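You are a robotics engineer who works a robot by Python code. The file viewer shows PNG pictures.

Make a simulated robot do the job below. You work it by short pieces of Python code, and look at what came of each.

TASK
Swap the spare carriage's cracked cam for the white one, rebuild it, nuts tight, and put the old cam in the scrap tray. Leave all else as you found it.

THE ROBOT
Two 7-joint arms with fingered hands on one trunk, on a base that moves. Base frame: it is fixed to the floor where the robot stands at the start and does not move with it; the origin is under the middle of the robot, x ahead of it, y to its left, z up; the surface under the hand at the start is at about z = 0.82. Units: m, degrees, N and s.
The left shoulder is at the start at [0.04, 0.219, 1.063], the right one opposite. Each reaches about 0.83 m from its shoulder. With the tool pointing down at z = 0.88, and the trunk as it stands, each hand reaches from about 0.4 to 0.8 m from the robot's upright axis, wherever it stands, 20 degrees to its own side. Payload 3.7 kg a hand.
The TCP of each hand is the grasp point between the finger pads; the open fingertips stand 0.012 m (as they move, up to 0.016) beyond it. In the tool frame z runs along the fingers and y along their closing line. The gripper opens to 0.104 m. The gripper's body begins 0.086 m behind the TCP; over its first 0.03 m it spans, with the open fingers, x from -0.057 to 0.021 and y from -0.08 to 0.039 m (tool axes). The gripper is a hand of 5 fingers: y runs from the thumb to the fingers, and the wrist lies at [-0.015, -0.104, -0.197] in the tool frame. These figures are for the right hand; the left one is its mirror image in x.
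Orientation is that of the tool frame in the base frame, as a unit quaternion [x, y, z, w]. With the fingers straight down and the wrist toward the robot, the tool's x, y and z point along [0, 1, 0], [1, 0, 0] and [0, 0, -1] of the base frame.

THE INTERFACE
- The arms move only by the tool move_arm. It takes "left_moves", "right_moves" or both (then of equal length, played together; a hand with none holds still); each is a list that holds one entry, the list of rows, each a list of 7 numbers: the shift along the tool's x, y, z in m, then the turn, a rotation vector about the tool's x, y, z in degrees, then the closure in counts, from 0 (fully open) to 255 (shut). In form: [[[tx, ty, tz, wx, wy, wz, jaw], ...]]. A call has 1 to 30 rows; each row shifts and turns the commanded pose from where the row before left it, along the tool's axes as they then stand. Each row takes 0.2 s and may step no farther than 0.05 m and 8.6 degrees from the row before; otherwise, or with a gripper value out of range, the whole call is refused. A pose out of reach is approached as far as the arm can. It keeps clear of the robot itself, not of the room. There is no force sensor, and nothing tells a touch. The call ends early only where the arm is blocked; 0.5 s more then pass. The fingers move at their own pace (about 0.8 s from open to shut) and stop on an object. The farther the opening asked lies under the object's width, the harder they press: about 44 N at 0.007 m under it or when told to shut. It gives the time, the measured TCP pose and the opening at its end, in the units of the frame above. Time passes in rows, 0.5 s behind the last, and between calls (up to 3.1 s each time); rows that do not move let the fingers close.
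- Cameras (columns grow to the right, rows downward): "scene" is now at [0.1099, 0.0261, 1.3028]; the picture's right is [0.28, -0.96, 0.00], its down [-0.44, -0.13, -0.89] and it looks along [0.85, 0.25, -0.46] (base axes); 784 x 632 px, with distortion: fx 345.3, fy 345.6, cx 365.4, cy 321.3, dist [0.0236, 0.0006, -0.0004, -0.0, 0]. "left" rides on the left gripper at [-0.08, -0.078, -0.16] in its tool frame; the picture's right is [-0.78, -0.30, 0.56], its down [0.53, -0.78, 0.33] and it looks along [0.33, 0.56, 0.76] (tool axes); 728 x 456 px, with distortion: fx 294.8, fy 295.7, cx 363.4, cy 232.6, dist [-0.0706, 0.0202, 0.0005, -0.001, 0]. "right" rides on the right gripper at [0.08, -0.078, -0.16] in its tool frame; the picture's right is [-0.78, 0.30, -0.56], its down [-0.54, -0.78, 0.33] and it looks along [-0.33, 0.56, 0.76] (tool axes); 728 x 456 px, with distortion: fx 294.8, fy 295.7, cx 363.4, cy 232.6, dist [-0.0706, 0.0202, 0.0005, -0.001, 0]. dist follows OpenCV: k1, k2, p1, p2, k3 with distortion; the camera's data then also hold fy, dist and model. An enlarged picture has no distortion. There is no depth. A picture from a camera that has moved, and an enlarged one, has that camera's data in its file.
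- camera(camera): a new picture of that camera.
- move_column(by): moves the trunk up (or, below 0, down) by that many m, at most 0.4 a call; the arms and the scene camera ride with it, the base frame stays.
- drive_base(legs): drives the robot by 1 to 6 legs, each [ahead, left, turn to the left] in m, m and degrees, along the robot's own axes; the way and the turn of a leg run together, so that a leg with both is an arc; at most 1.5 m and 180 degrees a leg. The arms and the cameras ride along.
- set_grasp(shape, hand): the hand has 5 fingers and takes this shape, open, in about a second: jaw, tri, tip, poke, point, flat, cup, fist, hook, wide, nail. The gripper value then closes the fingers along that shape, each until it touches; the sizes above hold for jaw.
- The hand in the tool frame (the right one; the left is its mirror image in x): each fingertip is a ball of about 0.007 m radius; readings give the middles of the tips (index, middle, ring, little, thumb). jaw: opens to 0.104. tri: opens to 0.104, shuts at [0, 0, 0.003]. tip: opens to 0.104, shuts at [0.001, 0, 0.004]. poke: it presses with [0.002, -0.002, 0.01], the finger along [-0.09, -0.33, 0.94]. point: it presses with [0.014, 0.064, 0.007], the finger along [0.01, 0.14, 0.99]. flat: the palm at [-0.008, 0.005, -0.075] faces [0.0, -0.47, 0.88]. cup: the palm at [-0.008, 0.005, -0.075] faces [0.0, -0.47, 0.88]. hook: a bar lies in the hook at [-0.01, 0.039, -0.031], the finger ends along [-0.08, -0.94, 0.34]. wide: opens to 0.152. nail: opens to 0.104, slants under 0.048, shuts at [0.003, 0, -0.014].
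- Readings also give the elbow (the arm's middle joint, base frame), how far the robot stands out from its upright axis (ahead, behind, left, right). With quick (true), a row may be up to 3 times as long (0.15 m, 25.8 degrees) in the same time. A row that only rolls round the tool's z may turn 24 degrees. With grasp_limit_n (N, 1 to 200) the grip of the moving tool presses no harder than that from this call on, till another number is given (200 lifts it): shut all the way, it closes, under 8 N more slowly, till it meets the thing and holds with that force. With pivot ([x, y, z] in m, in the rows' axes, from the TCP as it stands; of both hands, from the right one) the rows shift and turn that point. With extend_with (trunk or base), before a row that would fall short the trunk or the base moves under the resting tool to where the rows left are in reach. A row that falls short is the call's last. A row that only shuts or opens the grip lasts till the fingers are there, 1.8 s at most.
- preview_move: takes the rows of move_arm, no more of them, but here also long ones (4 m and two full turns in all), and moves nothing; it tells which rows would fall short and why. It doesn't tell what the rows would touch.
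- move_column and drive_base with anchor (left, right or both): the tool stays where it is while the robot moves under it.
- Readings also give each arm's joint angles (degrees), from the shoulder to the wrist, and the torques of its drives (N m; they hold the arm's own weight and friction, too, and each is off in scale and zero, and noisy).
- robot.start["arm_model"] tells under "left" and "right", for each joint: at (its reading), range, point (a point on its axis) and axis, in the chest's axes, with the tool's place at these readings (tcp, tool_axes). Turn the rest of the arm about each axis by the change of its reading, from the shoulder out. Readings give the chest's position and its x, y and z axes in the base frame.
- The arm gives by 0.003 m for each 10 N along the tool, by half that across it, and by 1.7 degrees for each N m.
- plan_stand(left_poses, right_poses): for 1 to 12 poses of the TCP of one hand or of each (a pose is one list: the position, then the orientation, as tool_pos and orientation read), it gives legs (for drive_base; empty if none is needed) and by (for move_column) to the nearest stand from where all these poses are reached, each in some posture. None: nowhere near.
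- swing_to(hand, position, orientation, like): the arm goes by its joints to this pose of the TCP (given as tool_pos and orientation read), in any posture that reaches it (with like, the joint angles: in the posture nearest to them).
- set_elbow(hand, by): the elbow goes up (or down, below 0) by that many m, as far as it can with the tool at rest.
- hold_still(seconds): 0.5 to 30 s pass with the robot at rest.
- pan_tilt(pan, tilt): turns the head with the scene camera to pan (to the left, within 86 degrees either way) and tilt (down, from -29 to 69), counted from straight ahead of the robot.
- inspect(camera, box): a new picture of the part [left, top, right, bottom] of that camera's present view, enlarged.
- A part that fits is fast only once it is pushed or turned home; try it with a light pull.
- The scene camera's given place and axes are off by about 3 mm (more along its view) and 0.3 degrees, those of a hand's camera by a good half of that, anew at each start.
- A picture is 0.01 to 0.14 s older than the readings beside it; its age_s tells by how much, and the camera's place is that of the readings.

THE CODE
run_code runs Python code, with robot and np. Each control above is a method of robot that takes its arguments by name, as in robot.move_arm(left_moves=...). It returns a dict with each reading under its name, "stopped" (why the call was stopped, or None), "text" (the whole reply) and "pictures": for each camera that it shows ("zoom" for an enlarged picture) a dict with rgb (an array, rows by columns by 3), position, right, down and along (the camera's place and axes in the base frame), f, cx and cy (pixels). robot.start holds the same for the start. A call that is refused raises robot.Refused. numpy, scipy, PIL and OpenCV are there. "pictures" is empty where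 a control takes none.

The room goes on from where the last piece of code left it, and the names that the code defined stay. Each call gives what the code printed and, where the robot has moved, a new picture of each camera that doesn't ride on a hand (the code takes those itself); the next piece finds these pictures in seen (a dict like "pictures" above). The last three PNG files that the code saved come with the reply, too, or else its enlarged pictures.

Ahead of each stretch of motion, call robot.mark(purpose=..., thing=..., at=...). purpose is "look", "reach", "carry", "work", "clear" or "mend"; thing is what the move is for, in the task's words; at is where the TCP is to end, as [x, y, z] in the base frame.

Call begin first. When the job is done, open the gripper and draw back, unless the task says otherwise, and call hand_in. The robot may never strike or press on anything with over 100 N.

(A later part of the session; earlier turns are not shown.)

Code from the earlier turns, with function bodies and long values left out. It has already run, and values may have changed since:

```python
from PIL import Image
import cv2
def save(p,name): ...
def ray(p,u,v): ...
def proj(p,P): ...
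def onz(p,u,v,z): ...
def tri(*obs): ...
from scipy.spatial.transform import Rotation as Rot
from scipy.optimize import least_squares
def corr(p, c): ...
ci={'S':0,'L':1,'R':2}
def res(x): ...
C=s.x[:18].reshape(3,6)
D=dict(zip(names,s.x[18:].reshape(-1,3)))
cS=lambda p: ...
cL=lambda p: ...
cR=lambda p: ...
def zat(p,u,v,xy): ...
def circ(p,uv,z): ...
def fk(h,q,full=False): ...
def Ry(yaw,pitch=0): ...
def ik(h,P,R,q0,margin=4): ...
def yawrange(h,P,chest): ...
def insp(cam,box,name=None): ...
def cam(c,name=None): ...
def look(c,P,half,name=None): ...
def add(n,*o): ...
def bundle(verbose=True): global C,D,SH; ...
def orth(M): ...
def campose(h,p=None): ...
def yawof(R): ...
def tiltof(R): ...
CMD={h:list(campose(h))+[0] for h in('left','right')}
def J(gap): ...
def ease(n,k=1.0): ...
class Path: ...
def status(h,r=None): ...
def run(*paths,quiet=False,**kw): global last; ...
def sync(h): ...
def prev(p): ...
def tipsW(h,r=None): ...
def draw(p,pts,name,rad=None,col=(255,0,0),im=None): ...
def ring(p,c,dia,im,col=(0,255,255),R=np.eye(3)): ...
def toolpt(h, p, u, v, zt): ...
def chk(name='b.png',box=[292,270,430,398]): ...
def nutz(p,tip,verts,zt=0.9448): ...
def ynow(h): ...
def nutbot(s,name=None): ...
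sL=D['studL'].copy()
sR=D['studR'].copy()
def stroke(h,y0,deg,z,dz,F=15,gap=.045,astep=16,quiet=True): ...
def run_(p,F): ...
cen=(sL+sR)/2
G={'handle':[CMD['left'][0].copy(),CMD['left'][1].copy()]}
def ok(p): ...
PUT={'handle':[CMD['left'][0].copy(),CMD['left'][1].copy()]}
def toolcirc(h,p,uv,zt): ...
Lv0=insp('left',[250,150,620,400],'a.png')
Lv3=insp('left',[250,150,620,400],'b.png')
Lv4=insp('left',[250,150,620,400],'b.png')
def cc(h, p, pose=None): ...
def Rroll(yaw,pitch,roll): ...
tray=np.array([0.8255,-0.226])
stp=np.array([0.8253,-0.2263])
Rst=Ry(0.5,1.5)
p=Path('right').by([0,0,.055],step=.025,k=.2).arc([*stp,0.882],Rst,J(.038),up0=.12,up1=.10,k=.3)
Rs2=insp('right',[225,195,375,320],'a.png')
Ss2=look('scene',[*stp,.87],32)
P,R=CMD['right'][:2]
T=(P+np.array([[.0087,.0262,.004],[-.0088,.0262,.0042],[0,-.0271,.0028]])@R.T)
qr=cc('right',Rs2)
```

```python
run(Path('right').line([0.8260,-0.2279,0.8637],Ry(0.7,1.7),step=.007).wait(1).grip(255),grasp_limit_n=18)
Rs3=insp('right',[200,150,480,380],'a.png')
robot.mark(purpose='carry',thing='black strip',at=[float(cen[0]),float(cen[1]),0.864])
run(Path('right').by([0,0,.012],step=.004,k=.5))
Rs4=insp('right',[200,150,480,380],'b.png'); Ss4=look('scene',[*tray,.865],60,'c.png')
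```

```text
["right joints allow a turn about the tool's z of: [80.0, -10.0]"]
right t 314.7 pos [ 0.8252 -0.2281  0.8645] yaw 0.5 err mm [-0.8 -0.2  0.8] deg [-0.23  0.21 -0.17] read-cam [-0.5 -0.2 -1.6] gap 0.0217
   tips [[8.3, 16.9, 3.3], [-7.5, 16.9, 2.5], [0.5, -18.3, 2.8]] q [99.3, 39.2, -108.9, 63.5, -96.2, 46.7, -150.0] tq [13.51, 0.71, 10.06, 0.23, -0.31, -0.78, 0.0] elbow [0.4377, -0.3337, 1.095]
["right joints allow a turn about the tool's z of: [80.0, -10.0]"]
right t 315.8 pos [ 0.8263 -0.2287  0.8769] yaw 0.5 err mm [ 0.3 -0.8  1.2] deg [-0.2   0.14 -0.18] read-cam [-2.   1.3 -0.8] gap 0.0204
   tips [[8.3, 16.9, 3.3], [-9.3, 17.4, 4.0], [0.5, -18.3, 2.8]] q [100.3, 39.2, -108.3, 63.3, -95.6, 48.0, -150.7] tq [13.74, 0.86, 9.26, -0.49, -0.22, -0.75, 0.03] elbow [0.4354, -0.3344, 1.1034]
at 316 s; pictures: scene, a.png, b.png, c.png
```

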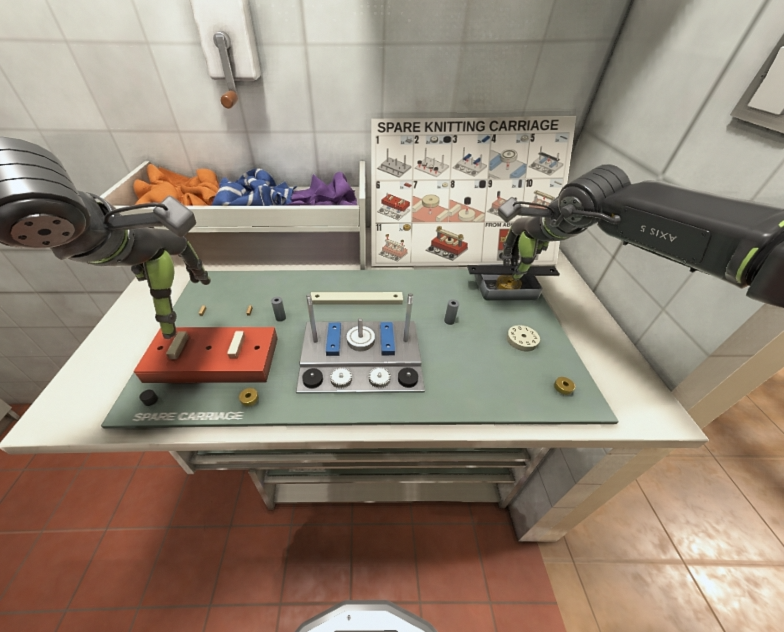

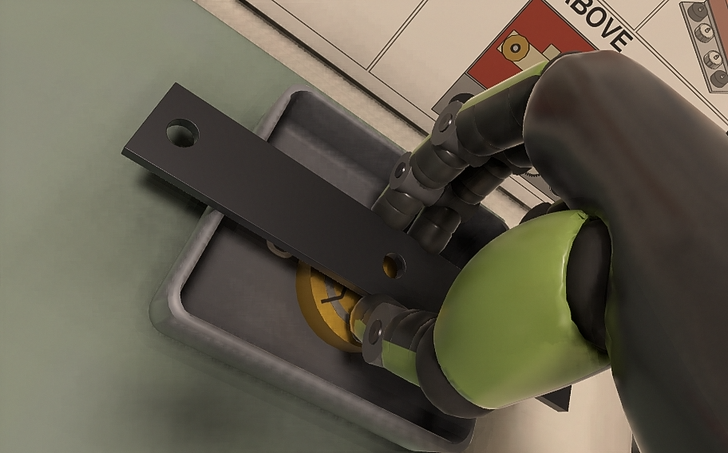

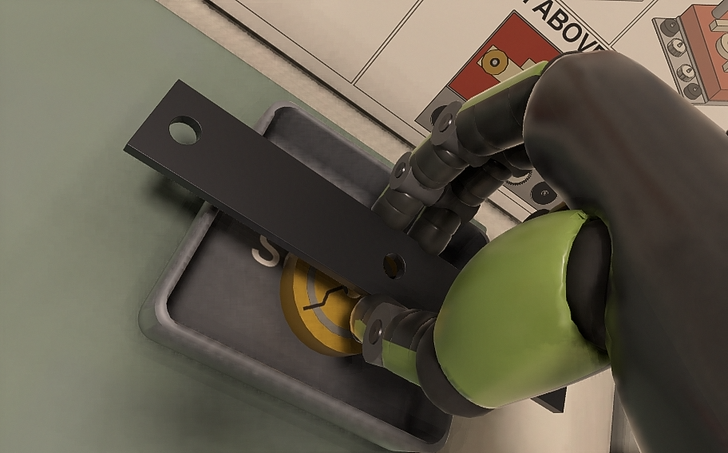

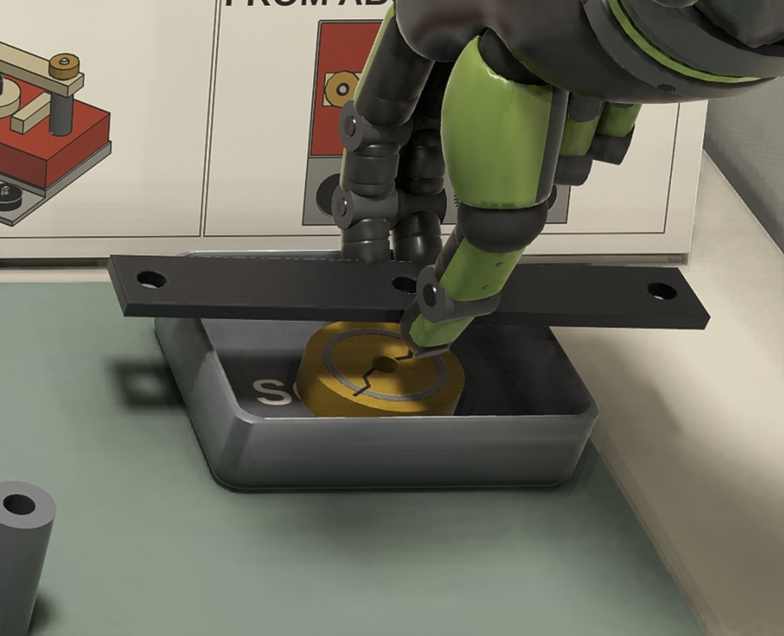

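```python
Rs5=insp('right',[200,150,480,380],'b.png')
g=lambda p:cv2.cvtColor(p['rgb'],cv2.COLOR_RGB2GRAY).astype(np.float32)
def shift(a,b,u,v,r=22,s=14):
    T=g(a)[v-r:v+r,u-r:u+r]; I=g(b)[v-r-s:v+r+s,u-r-s:u+r+s]; M=cv2.matchTemplate(I,T,cv2.TM_CCOEFF_NORMED)
    _,mx,_,(x,y)=cv2.minMaxLoc(M); dx=dy=0
    if 0<x<2*s and 0<y<2*s:
        dx=.5*(M[y,x-1]-M[y,x+1])/(M[y,x-1]-2*M[y,x]+M[y,x+1]); dy=.5*(M[y-1,x]-M[y+1,x])/(M[y-1,x]-2*M[y,x]+M[y+1,x])
    return round(float(x+dx-s),2),round(float(y+dy-s),2),round(mx,2)
print(shift(Rs4,Rs5,184,131),shift(Rs4,Rs5,395,266,14),shift(Rs4,Rs5,555,405,14))
r=robot.camera(camera='right'); print(r['text'][:300], r.get('t'))
```

```text
(0.0, -0.0, 1.0) (0.0, -0.01, 1.0) (0.01, 0.02, 1.0)
taken None
at 316 s; pictures: b.png
```

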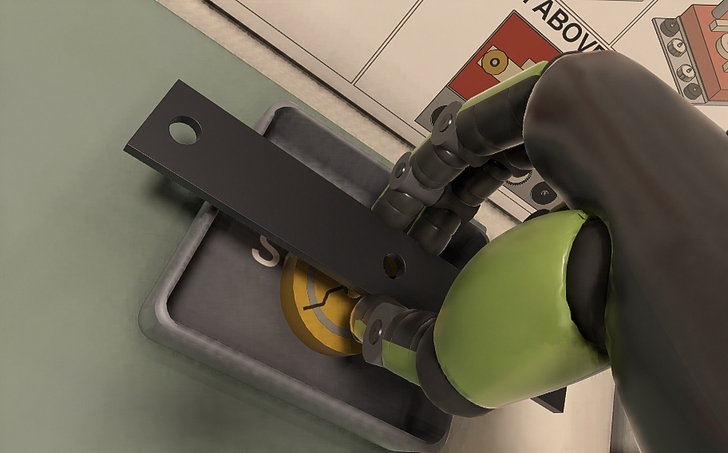

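```python
p=Path('right'); P0=p.end[0]; P3=np.array([0.6632,0.0760,0.961]); A=P0+[0,0,.11]; B=P3+[.05,-.04,.02]
p._go(lambda x:(1-x)**3*P0+3*(1-x)**2*x*A+3*(1-x)*x*x*B+x**3*P3,Ry(0.4,1.7),None,.035,8,1.0)
print(len(p.p),[np.round(x[0],3).tolist() for x in p.p[::2]])
run(ok(p))
Rs6=insp('right',[200,150,480,380],'a.png'); Ss6=insp('scene',[288,255,432,345],'c.png'); Ls6=cam('left','b.png')
print(shift(Rs4,Rs6,184,131),shift(Rs4,Rs6,395,266,14))
```

```text
19 [[0.826, -0.228, 0.876], [0.826, -0.227, 0.887], [0.819, -0.213, 0.917], [0.802, -0.174, 0.945], [0.777, -0.118, 0.962], [0.747, -0.058, 0.971], [0.718, -0.003, 0.972], [0.691, 0.042, 0.969], [0.671, 0.068, 0.964], [0.663, 0.076, 0.961]]
["right joints allow a turn about the tool's z of: [100.0, -50.0]"]
right t 320.3 pos [0.6637 0.075  0.9607] yaw 0.5 err mm [ 0.5 -1.  -0.3] deg [-0.19  0.25  0.09] read-cam [-0.9  1.5  0.3] gap 0.0208
   tips [[8.3, 16.9, 3.3], [-9.3, 17.4, 4.0], [-0.8, -17.7, 2.7]] q [118.4, 15.3, -107.3, 96.8, -102.7, 71.3, -95.5] tq [11.78, 3.02, 9.57, -0.95, -0.95, -0.11, 0.01] elbow [0.4562, -0.2169, 1.2047]
(0.01, 3.72, 0.92) (-14.0, 13.0, 0.34)
at 320 s; pictures: scene, a.png, c.png, b.png
```

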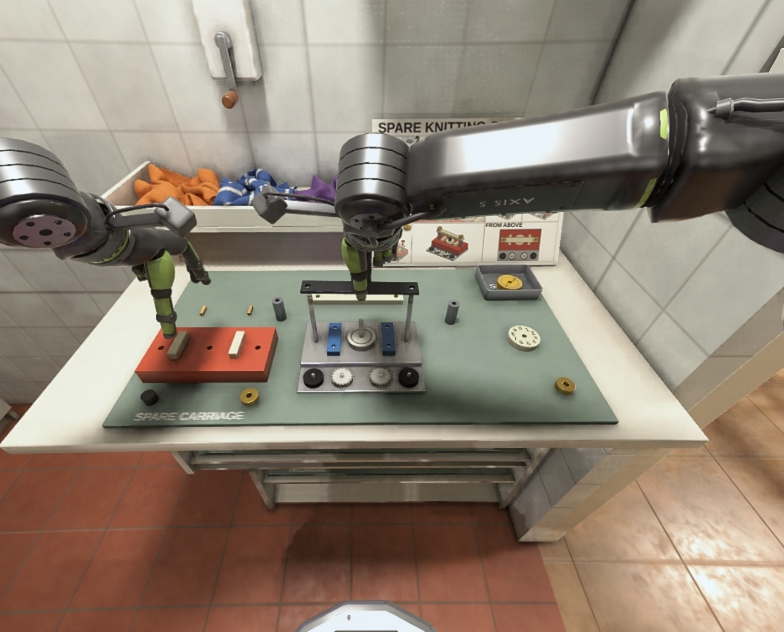

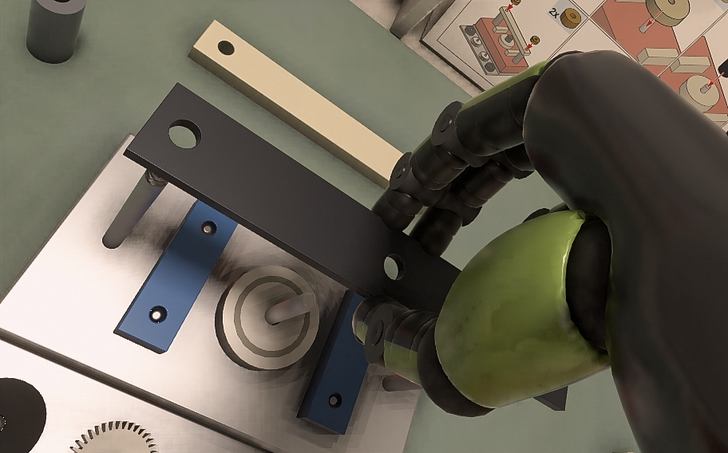

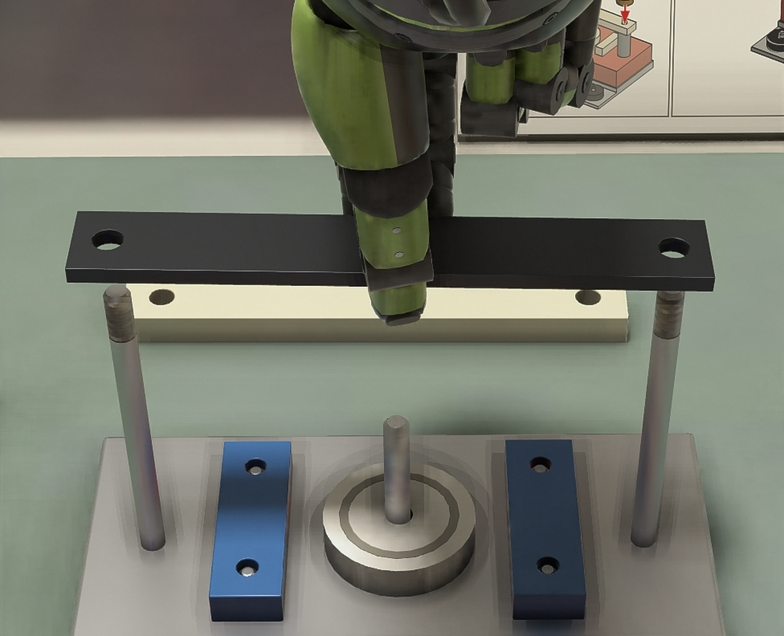

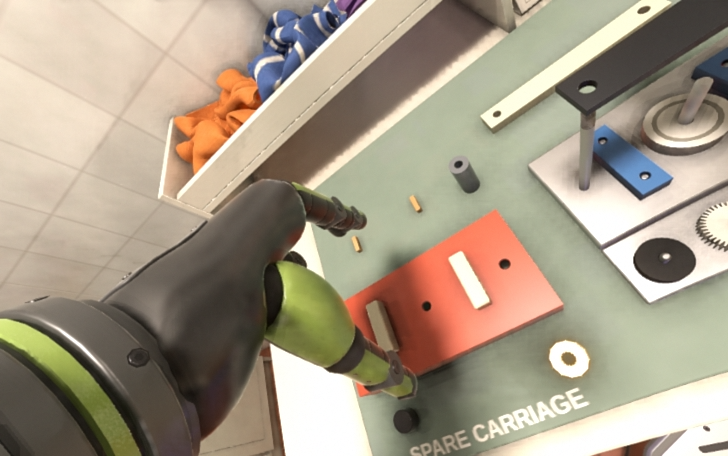

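```python
def duo(ps,name):
    Image.fromarray(np.concatenate([p['rgb'] for p in ps],1)).save(name)
Sa=look('scene',[sL[0],sL[1],.951],25,'a.png'); Sb=look('scene',[sR[0],sR[1],.951],25,'b.png')
La=insp('left',[545,55,728,205],'c.png')
```

```text
at 320 s; pictures: a.png, b.png, c.png
```

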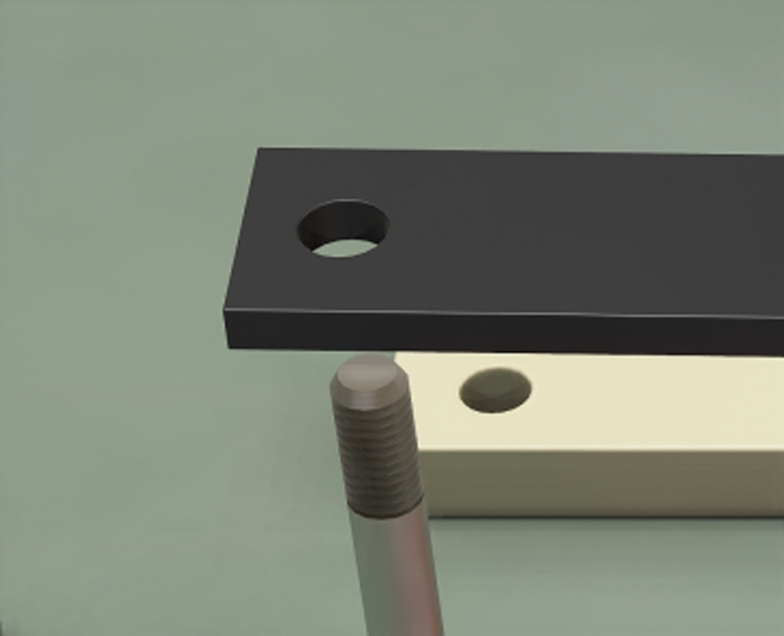

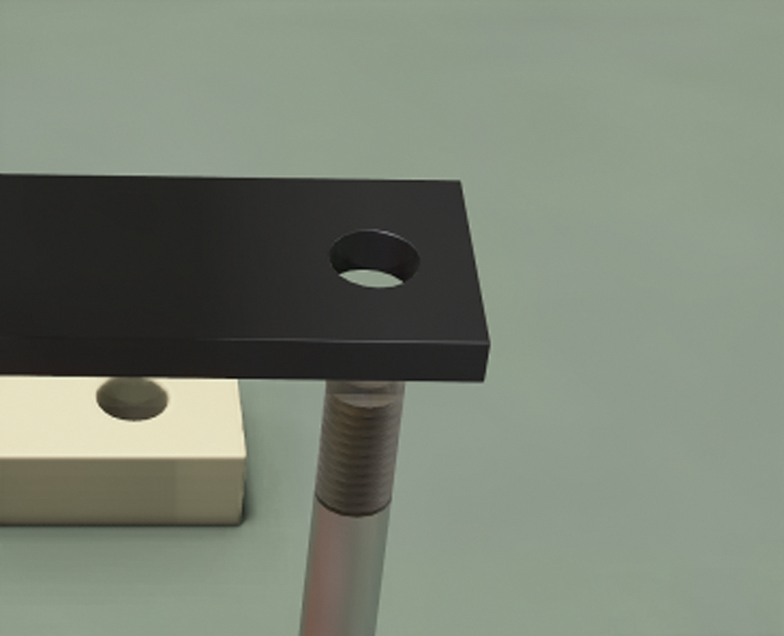

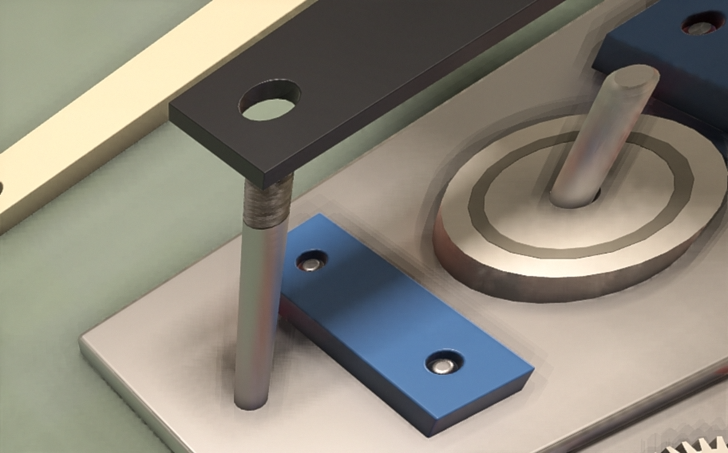

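```python
Ra=insp('right',[205,175,385,335],'a.png')
```

```text
at 320 s; pictures: a.png
```

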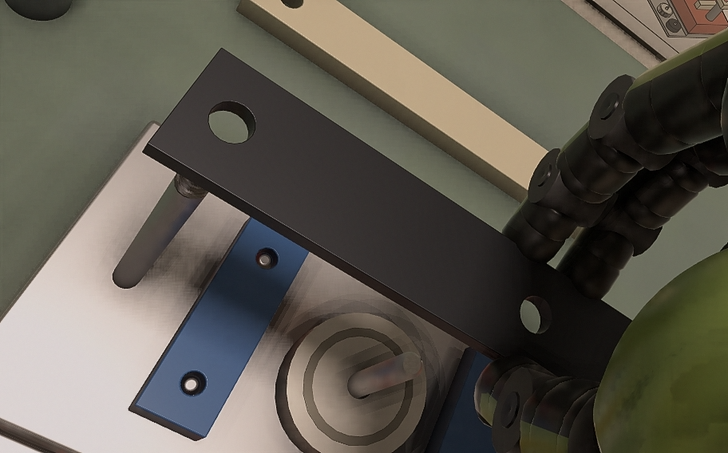

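```python
ST={'studL':(sL,.0001),'studR':(sR,.0001),'spn':(np.array([*cen[:2],.8932]),[.0001,.0001,.0006]),
    'thrL':(np.array([*sL[:2],.928]),[.0001,.0001,.003]),'thrR':(np.array([*sR[:2],.928]),[.0001,.0001,.003]),
    'baseL':(np.array([*sL[:2],.8407]),[.0001,.0001,.0006]),'baseR':(np.array([*sR[:2],.8407]),[.0001,.0001,.0006]),
    'bLb':(np.array([.683,.1218,.849]),.003),'bLf':(np.array([.643,.1215,.849]),.003),'bRb':(np.array([.683,.030,.849]),.003),'bRf':(np.array([.643,.030,.849]),.003)}
for n in ('pinA','pinB','pinC','pinD'): ST[n]=(D[n],.0003)
def fitpart(stat,part,model,dims,P0,dsig=.001):
    # stat/part: list of (name,camkey,pic,u,v); model(name,dims)->local point
    cams=sorted({o[1] for o in stat+part}); sn=sorted({o[0] for o in stat}); nc=len(cams); nd=len(dims)
    def un(x): return x[:6],x[6:6+nd],dict(zip(cams,x[6+nd:6+nd+6*nc].reshape(-1,6))),dict(zip(sn,x[6+nd+6*nc:].reshape(-1,3)))
    def res(x):
        ps,d,cs,sp=un(x); R=Rot.from_rotvec(ps[3:]).as_matrix(); r=[]
        for n,c,p,u,v in stat: r+=list((proj(corr(p,C[ci[c]]+cs[c]),sp[n])-[u,v])/(0.8+p['f']/5000))
        for n,c,p,u,v in part: r+=list((proj(corr(p,C[ci[c]]+cs[c]),ps[:3]+R@model(n,d))-[u,v])/(0.8+p['f']/5000))
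        for c in cams: r+=list(cs[c][:3]/.0009)+list(cs[c][3:]/np.radians(.08))
        for n in sn: r+=list((sp[n]-ST[n][0])/ST[n][1])
        r+=list((d-dims)/dsig)+list(ps[3:]/.2)
        return np.array(r)
    s=least_squares(res,np.r_[P0,0,0,0,dims,np.zeros(6*nc),np.concatenate([ST[n][0] for n in sn])],x_scale=1e-3)
    ps,d,cs,sp=un(s.x); sd=np.sqrt(np.diag(np.linalg.inv(s.jac.T@s.jac)))
    print('chi2 %.1f dof %d max %.1f'%(2*s.cost,len(s.fun)-len(s.x),abs(s.fun).max()),'pos',ps[:3],'+-',np.round(sd[:3]*1000,2),'rot deg',np.round(np.degrees(ps[3:]),2),'+-',np.round(np.degrees(sd[3:6]),2),'dims',d)
    return ps[:3],Rot.from_rotvec(ps[3:]).as_matrix(),d,sp
HS=np.linalg.norm(sL-sR)/2; CY=np.degrees(np.arctan2(sR[0]-sL[0],sL[1]-sR[1])); print(HS,CY)
def bar(n,d):
    w,l,t=d
    return np.array({'hL':(0,HS,0),'hR':(0,-HS,0),'hC':(0,0,0),'BL':(w,l,0),'FL':(-w,l,0),'BR':(w,-l,0),'FR':(-w,-l,0),'FLb':(-w,l,-t),'FRb':(-w,-l,-t),'BLb':(w,l,-t),'BRb':(w,-l,-t)}[n],float)
stat=[('studL','S',Sa,368,374),('thrL','S',Sa,386.5,500),('thrR','S',Sb,353,497.5),('thrL','L',La,266,220),('baseL','L',La,251,402),('baseL','R',Ra,126,276),('baseL','S',Ss6,152,543),
 ('spn','L',La,636,76),('spn','R',Ra,411,364),('spn','S',Ss6,397,421),('bLb','L',La,312,265),('bLb','R',Ra,264,260),('bLb','S',Ss6,256,470),('bLf','L',La,442,367),('bLf','R',Ra,190,384),('bLf','S',Ss6,247,571)]
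part=[('hL','S',Sa,343,228),('hL','L',La,270,99.5),('hL','R',Ra,232,123),('hR','S',Sb,374.5,258.5),('hC','R',Ra,536,315),('BL','S',Sa,258,148),('BL','L',La,169,103),('BL','R',Ra,222,48),
 ('FL','S',Sa,224,309),('FL','L',La,263,173),('FL','R',Ra,149,143),('BR','S',Sb,461,181),('FR','S',Sb,490,342),('FLb','S',Sa,229,348),('FRb','S',Sb,485,381),('FLb','L',La,263,189)]
X,RX,d,sp=fitpart(stat,part,bar,np.array([.0128,.088,.005]),[.663,.076,.96])
print({k:v.round(4).tolist() for k,v in sp.items()})
print('holes at bottom face',(X+RX@[0,HS,-d[2]]-sL)*1000,(X+RX@[0,-HS,-d[2]]-sR)*1000)
```

```text
0.07794783762363754 0.437898168510043
chi2 35.9 dof 61 max 2.0 pos [0.663  0.0763 0.9604] +- [0.31 0.12 0.35] rot deg [ 1.1  -0.11 -0.24] +- [0.18 0.61 0.19] dims [0.0127 0.0879 0.0047]
{'bLb': [0.6844, 0.1219, 0.8518], 'bLf': [0.6406, 0.1219, 0.8517], 'baseL': [0.6623, 0.1538, 0.841], 'spn': [0.6628, 0.0758, 0.8935], 'studL': [0.6622, 0.1538, 0.9445], 'thrL': [0.6623, 0.1538, 0.9275], 'thrR': [0.6634, -0.0022, 0.9277]}
holes at bottom face [ 1.069   0.5585 12.7054] [-0.7702  0.5842  9.7336]
at 320 s; pictures: none, as the robot has not moved
```

```python
Rz=lambda a:Rot.from_euler('z',a,degrees=True).as_matrix()
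def align(h,X,RX,Xt,Rt):
    P,R=CMD[h][:2]; dR=Rt@RX.T
    return np.array(Xt)+dR@(P-X),dR@R
RXn=Rot.from_euler('xz',[1.1,-.24],degrees=True).as_matrix()
Pn,Rn_=align('right',X,RXn,[cen[0],cen[1],0.955],Rz(CY)); print(Pn)
run(Path('right').line(Pn,Rn_,n=3,k=.5).by([0,0,-.018],step=.003,k=0))
Ss7=insp('scene',[288,255,432,345],'c.png'); Ra2=insp('right',[205,175,385,335],'a.png')
```

```text
[0.6631 0.0755 0.9556]
["right joints allow a turn about the tool's z of: [100.0, -50.0]"]
right t 322.4 pos [0.6643 0.0745 0.9384] yaw 1.1 err mm [ 1.2 -1.1  0.9] deg [-0.27  0.34 -0.03] read-cam [-0.6  0.3 -1.7] gap 0.0208
   tips [[8.3, 16.9, 3.3], [-9.7, 16.9, 3.5], [-0.8, -17.7, 2.7]] q [116.5, 14.7, -109.0, 97.5, -105.2, 70.5, -94.2] tq [11.46, 2.47, 9.65, -1.04, -1.03, -0.03, 0.08] elbow [0.4609, -0.2099, 1.1963]
at 322 s; pictures: scene, c.png, a.png
```

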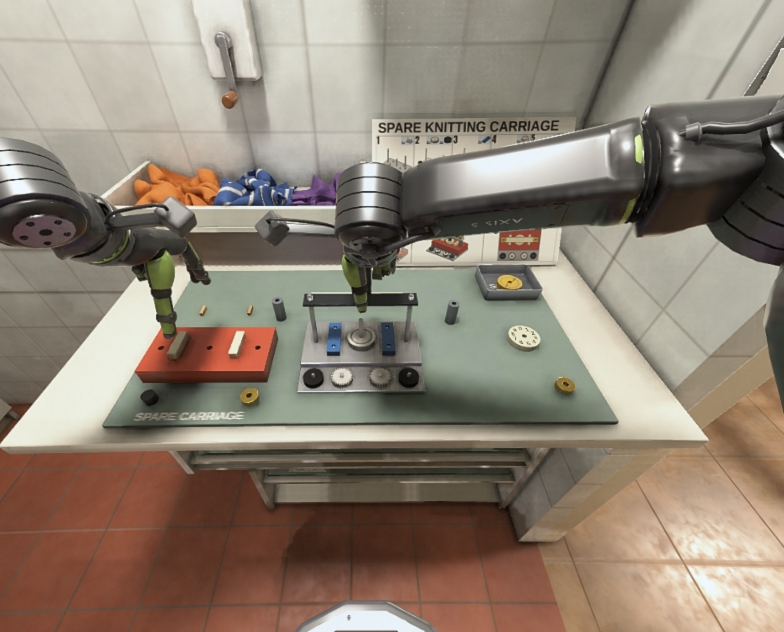

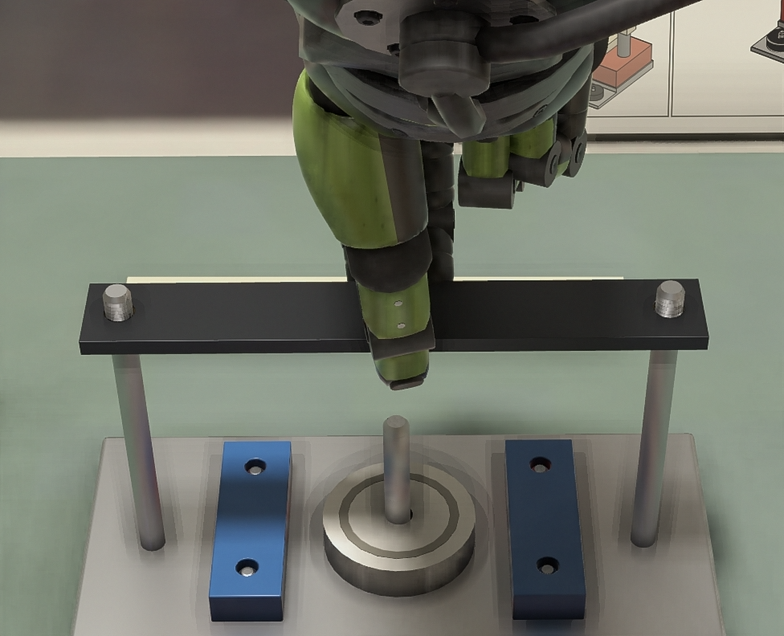

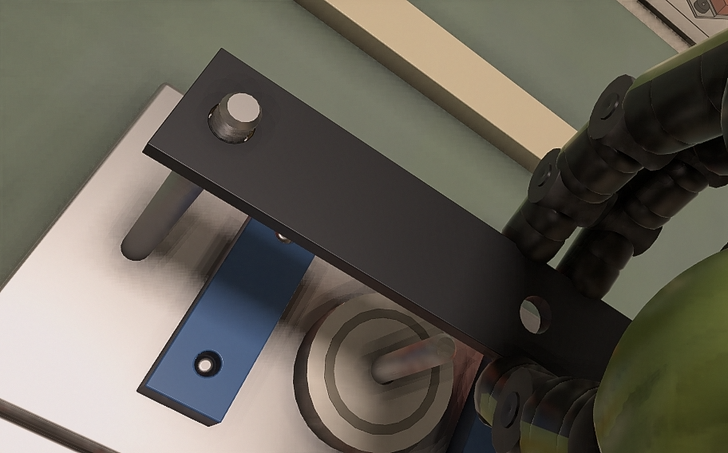

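```python
P=CMD['right'][0]
run(Path('right').line([P[0],P[1],0.8648],step=.008,k=.4))
Ra3=insp('right',[205,175,385,335],'a.png')
run(Path('right').grip(J(.036)),quiet=True)
Ra4=insp('right',[205,175,385,335],'b.png'); Ss8=insp('scene',[295,285,425,385],'c.png')
```

```text
["right joints allow a turn about the tool's z of: [110.0, -50.0]"]
right t 325.1 pos [0.6622 0.0742 0.8659] yaw 1.2 err mm [-0.9 -1.4  1.1] deg [-0.21  0.41  0.06] read-cam [ 1.5  0.7 -0.5] gap 0.0212
   tips [[8.3, 16.9, 3.3], [-9.7, 16.9, 3.5], [-0.8, -17.7, 2.7]] q [109.6, 13.5, -113.6, 99.2, -114.5, 67.2, -87.0] tq [11.37, 2.98, 9.78, -1.16, -0.7, 0.01, 0.03] elbow [0.4756, -0.2056, 1.1619]
["right joints allow a turn about the tool's z of: [110.0, -50.0]"]
at 326 s; pictures: scene, a.png, b.png, c.png
```

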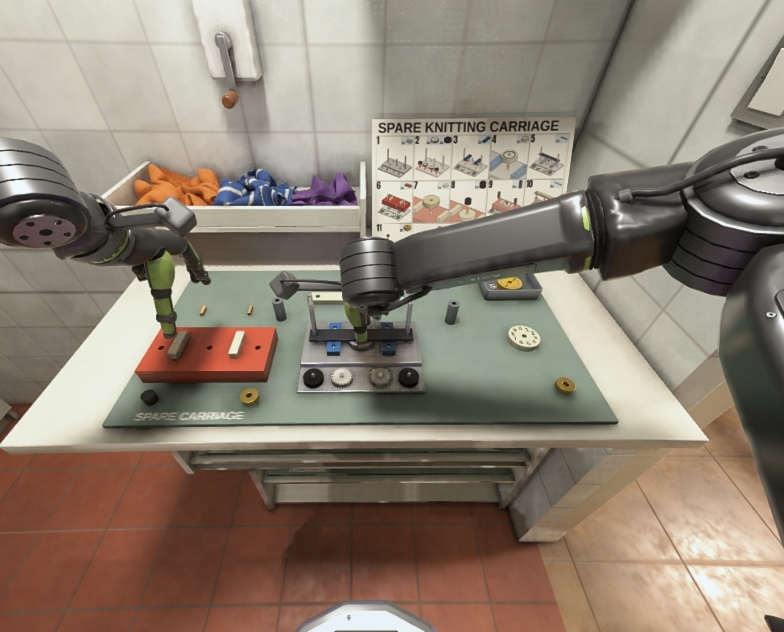

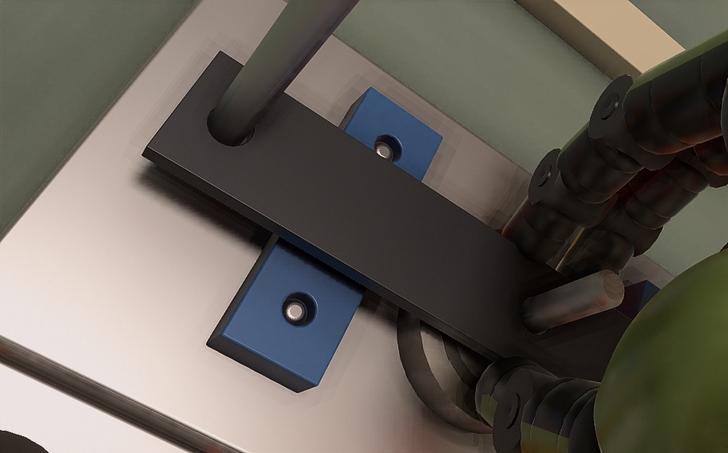

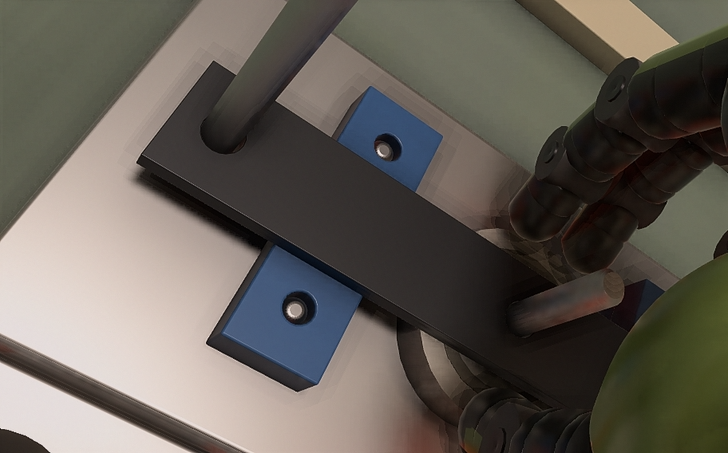

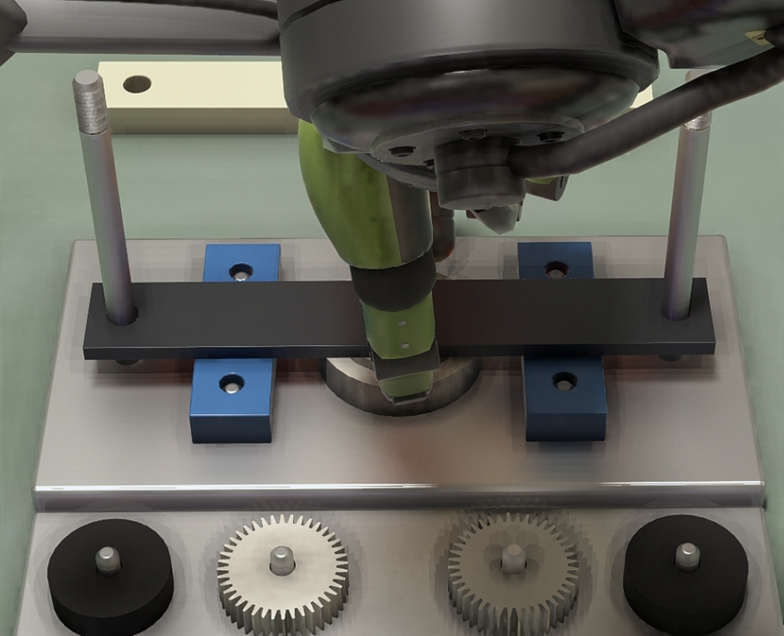

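```python
Pc,Rc_=PUT['cover']
robot.mark(purpose='reach',thing='red cover',at=[float(Pc[0]),float(Pc[1]),0.8545])
pr=Path('right').by([0,0,.05],step=.025,k=.2).arc([0.60,-0.19,0.97],Ry(18),J(.066),up0=.11,up1=.02,k=.3)
pl=Path('left').line([Pc[0]-.0003,Pc[1],0.885],Rc_,0,n=7).line([Pc[0]-.0003,Pc[1],0.8545],n=5)
run(pl,pr,grasp_limit_n=20)
Lv5=insp('left',[250,150,620,400],'a.png')
print(shift(Lv4,Lv5,421,130),shift(Lv4,Lv5,233,243),shift(Lv4,Lv5,575,235))
Sy=insp('scene',[295,285,425,385],'c.png')
```

```text
["left joints allow a turn about the tool's z of: [210.0, -140.0]", "right joints allow a turn about the tool's z of: [330.0, -10.0]"]
left t 330.2 pos [0.6323 0.3207 0.8556] yaw -0.1 err mm [ 0.6 -1.3  1.1] deg [-0.06 -0.01 -0.22] read-cam [-1.6  1.5  0.4] gap 0.1032
   tips [[-9.0, 59.3, 3.3], [10.1, 59.2, 4.2], [-0.5, -58.9, 2.4]] q [111.4, 61.1, -117.5, 118.3, 60.2, -59.0, 67.6] tq [12.0, -3.29, 5.5, -1.21, -0.6, 0.26, -0.03] elbow [0.3425, 0.5571, 1.1169]
right t 330.2 pos [ 0.6024 -0.1908  0.9705] yaw 17.9 err mm [ 2.4 -0.8  0.5] deg [-0.05 -0.08 -0.08] read-cam [-2.   0.4 -0.8] gap 0.0648
   tips [[8.8, 39.8, 4.9], [-7.4, 38.6, 4.3], [0.0, -41.6, 3.1]] q [123.6, 68.8, -108.1, 117.6, -92.8, 64.6, -146.8] tq [7.21, -2.63, 9.97, -0.4, -0.22, -0.52, 0.11] elbow [0.2944, -0.4397, 1.1296]
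(-0.07, 5.66, 1.0) (0.26, 4.19, 0.97) (-0.32, 6.85, 0.99)
at 330 s; pictures: scene, a.png, c.png
```

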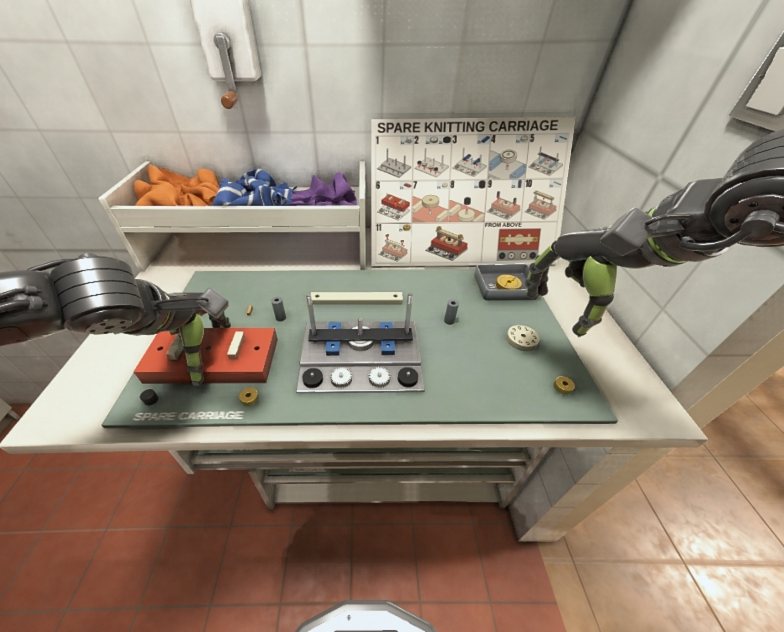

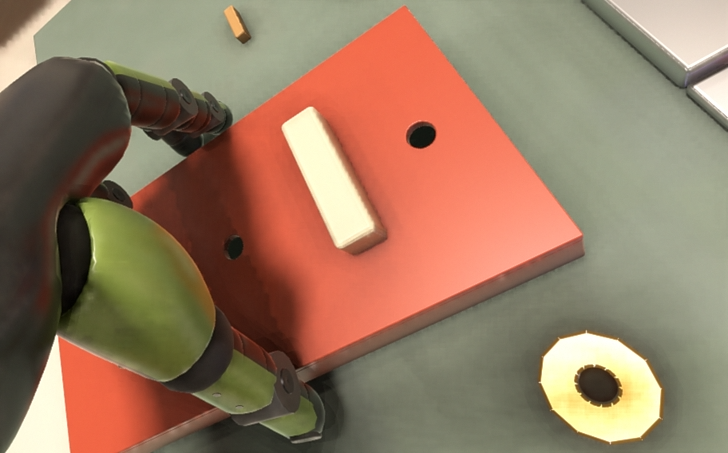

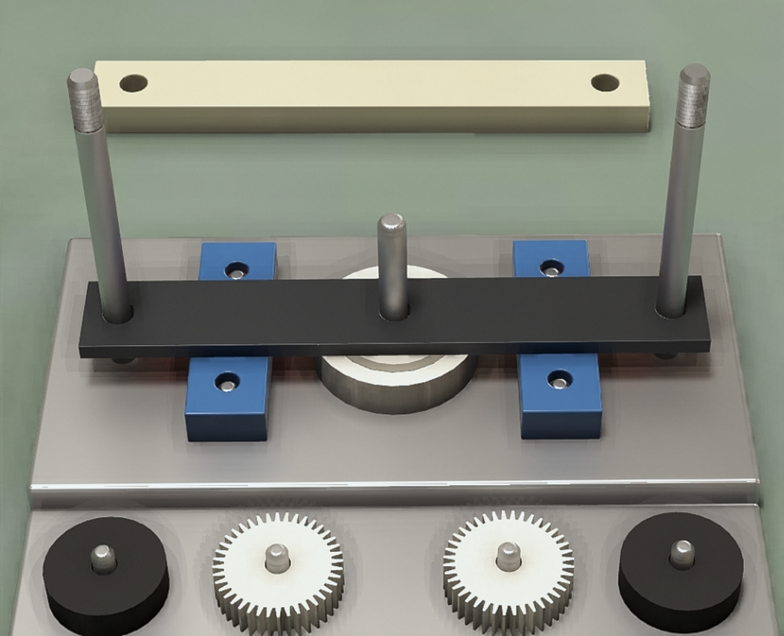

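```python
for nm,im,pts in (('orig',Lv0,[(233,242),(420,126)]),('now',Lv5,[(233.5,247),(421,135.5)])):
    print(nm,[np.round(toolpt('left',im,u,v,-.0055)*1000,1).tolist() for u,v in pts])
e=toolpt('left',Lv5,233.5,247,-.0055); dP=CMD['left'][1]@np.array([e[0],e[1],0]); print(dP)
run(Path('left').by(dP,n=1).grip(255),quiet=True)
robot.mark(purpose='carry',thing='red cover',at=[float(cen[0]),float(cen[1]),0.865])
p=Path('left').by([0,0,.03],step=.012,k=.2).arc([0.650,0.225,0.988],up0=.09,k=0,step=.03).line([G['cover'][0][0],G['cover'][0][1],0.983],G['cover'][1],step=.03,k=0).wait(1)
print([np.round(x[0],3).tolist() for x in p.p])
run(ok(p))
Lv6=insp('left',[250,130,640,400],'a.png'); Sv6=insp('scene',[278,240,442,345],'b.png'); Rv6=insp('right',[60,0,330,190],'c.png')
```

```text
orig [[0.2, -0.2, -5.5], [-77.8, 0.6, -5.5]]
now [[0.7, -2.1, -5.5], [-76.4, -2.5, -5.5]]
[-0.0021  0.0006 -0.    ]
["left joints allow a turn about the tool's z of: [210.0, -140.0]"]
[[0.63, 0.323, 0.854], [0.63, 0.323, 0.864], [0.63, 0.323, 0.875], [0.63, 0.323, 0.885], [0.63, 0.32, 0.911], [0.632, 0.311, 0.935], [0.636, 0.293, 0.953], [0.641, 0.27, 0.964], [0.646, 0.246, 0.973], [0.65, 0.225, 0.988], [0.653, 0.195, 0.987], [0.655, 0.165, 0.986], [0.658, 0.136, 0.985], [0.661, 0.106, 0.984], [0.663, 0.076, 0.983], [0.663, 0.076, 0.983]]
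["left joints allow a turn about the tool's z of: [140.0, -100.0]"]
left t 335.7 pos [0.6606 0.0749 0.9819] yaw -0.1 err mm [-2.8 -1.2 -1.1] deg [-0.1  -0.01 -0.2 ] read-cam [0.8 2.  1.2] gap 0.0
   tips [[-8.1, 4.9, 4.1], [9.8, 4.0, 4.7], [-0.4, -4.8, 3.3]] q [119.6, 17.7, -105.1, 96.2, 80.6, -73.6, 80.9] tq [15.9, 0.37, 4.79, -3.67, -0.61, 0.13, -0.06] elbow [0.4548, 0.3672, 1.2119]
at 336 s; pictures: scene, a.png, b.png, c.png
```

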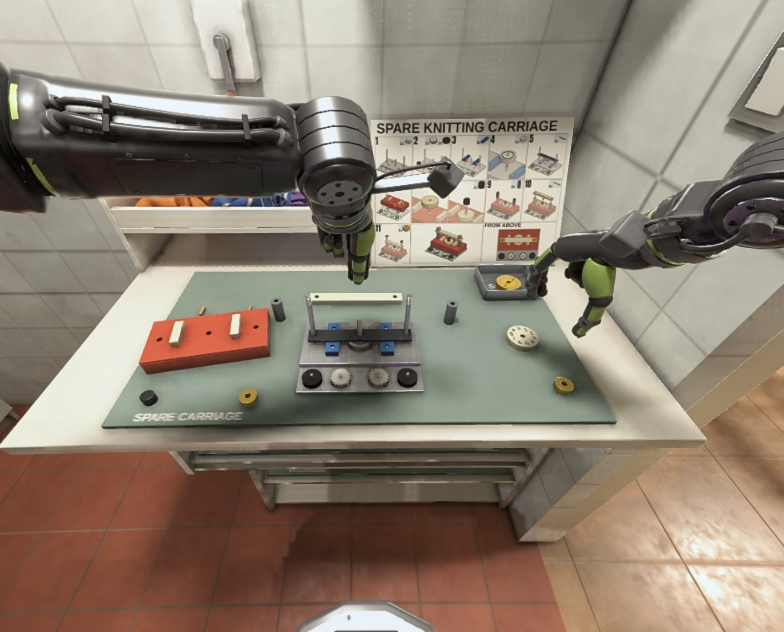

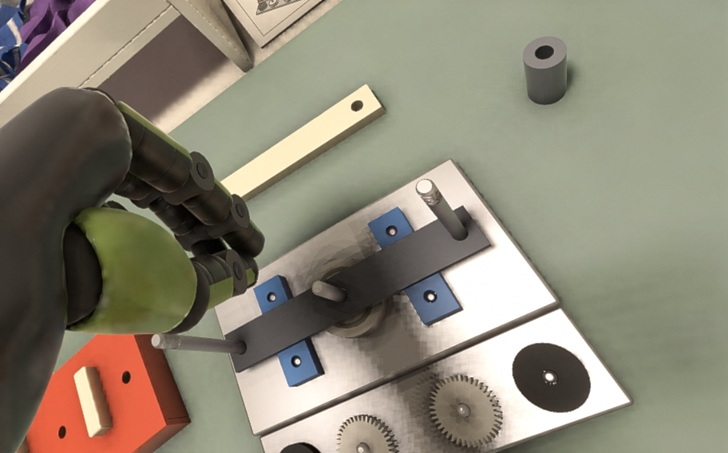

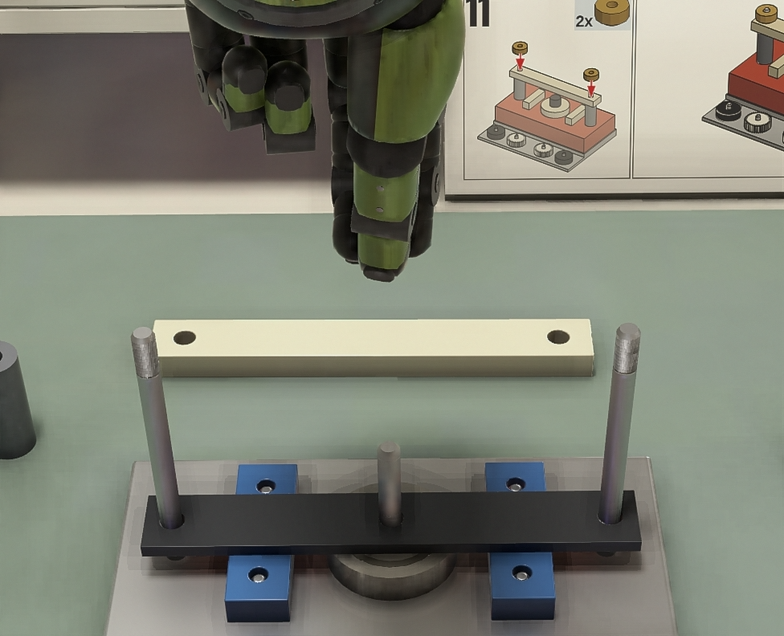

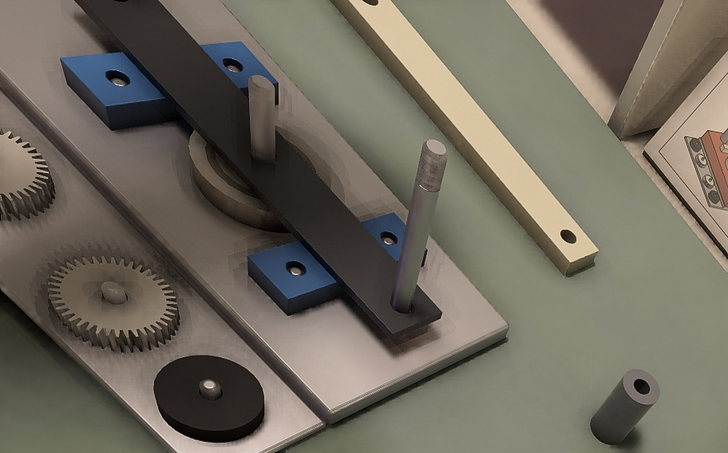

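```python
Sc1=insp('scene',[125,285,300,415],'a.png'); Lc1_=insp('left',[200,300,380,456],'b.png')
Sc2=insp('scene',[185,292,295,365],'c.png')
```

```text
at 336 s; pictures: a.png, b.png, c.png
```

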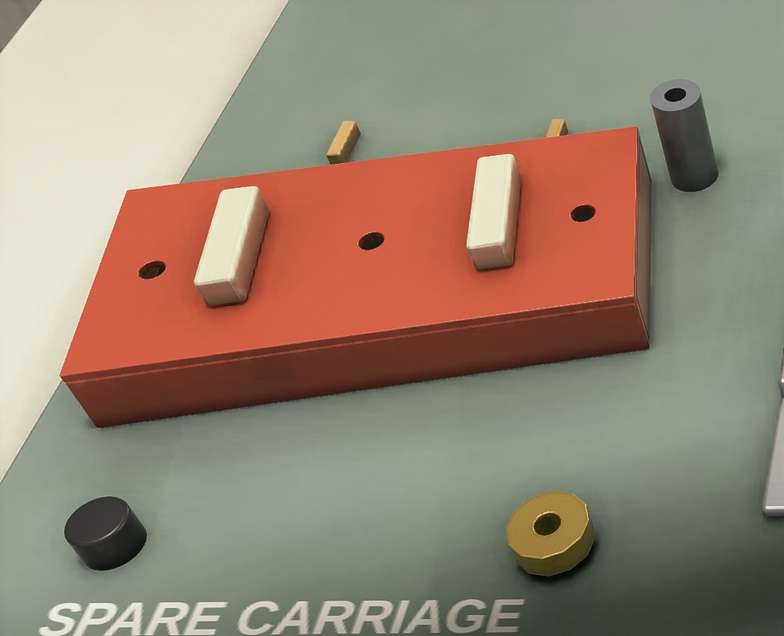

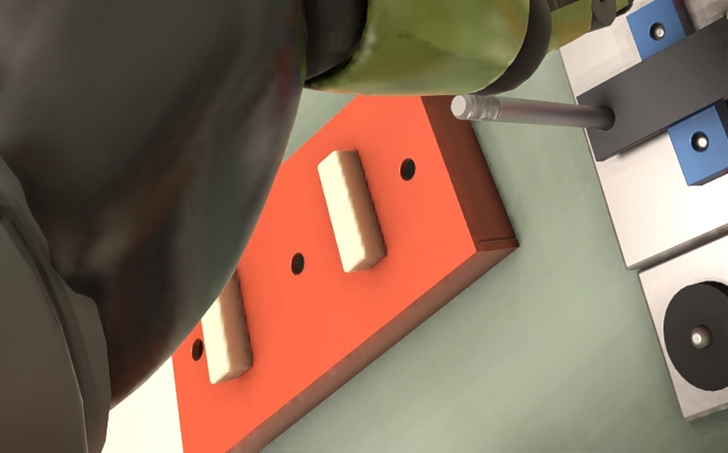

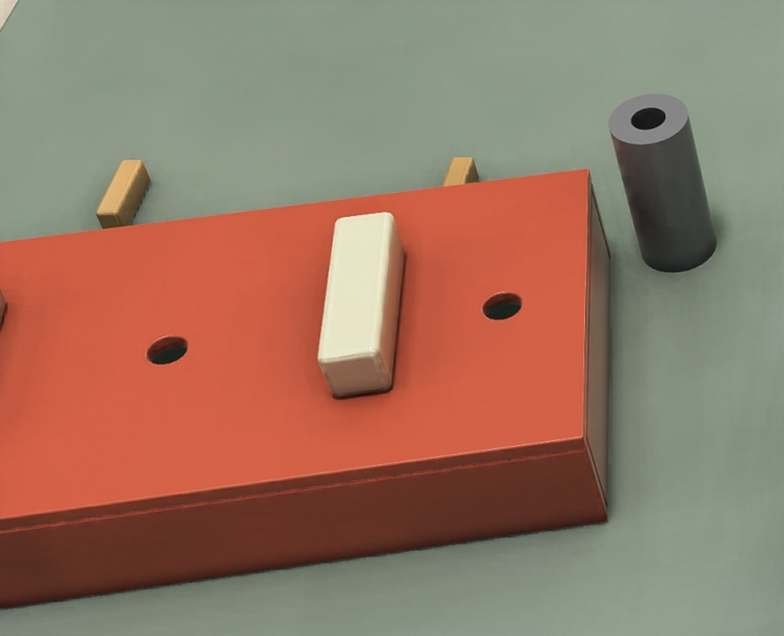

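```python
q=cS(Sc1)
for z in (.860,.861):
    H=[onz(q,*uv,z) for uv in [(152,269),(371.5,240.5),(583,213)]]; print(z,H,np.linalg.norm(H[0]-H[2]),np.degrees(np.arctan2(H[2][0]-H[0][0],H[0][1]-H[2][1])))
print([tri((q,*a),(cL(Lc1_),*b)) for a,b in [((152,269),(197,350)),((371.5,240.5),(297,264)),((583,213),(407,169)),((635,297),(475,252)),((648,347),(519,246))]])
print('t=320',onz(cL(Ls6),427,306,.8605),onz(cL(Ls6),505,264,.8605))
print('release',onz(cL(Lv4),233,243,.8605),onz(cL(Lv4),421,130,.8605))
print('regrasp',onz(cL(Lv5),233.5,247,.8605),onz(cL(Lv5),421,135.5,.8605))
print('spacer',onz(cS(Sc2),648,118,.8765))
crop=lambda p:cv2.resize(p['rgb'][40:260,60:300],None,fx=2,fy=2,interpolation=cv2.INTER_CUBIC)
Image.fromarray(np.concatenate([np.concatenate([crop(Lv0),crop(Lv3)],1),np.concatenate([crop(Lv4),crop(Lv5)],1)],0)).save('a.png')
```

```text
0.86 [array([0.652 , 0.4096, 0.86  ]), array([0.6663, 0.333 , 0.86  ]), array([0.6806, 0.2566, 0.86  ])] 0.155679501611564 10.614707348528519
0.861 [array([0.651 , 0.4088, 0.861 ]), array([0.6653, 0.3324, 0.861 ]), array([0.6796, 0.2562, 0.861 ])] 0.15530889461316288 10.614707348528478
[(array([0.6531, 0.4105, 0.8582]), [0.5, 0.5]), (array([0.6673, 0.3336, 0.8585]), [0.4, 0.4]), (array([0.6819, 0.257 , 0.8583]), [0.4, 0.4]), (array([0.6379, 0.2282, 0.8589]), [0.0, 0.0]), (array([0.6384, 0.2287, 0.8298]), [0.7, 0.7])]
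t=320 [0.6313 0.322  0.8605] [0.631  0.2444 0.8605]
release [0.6306 0.322  0.8605] [0.6302 0.2448 0.8605]
regrasp [0.6305 0.3217 0.8605] [0.63   0.2443 0.8605]
spacer [0.7313 0.2278 0.8765]
at 336 s; pictures: a.png
```

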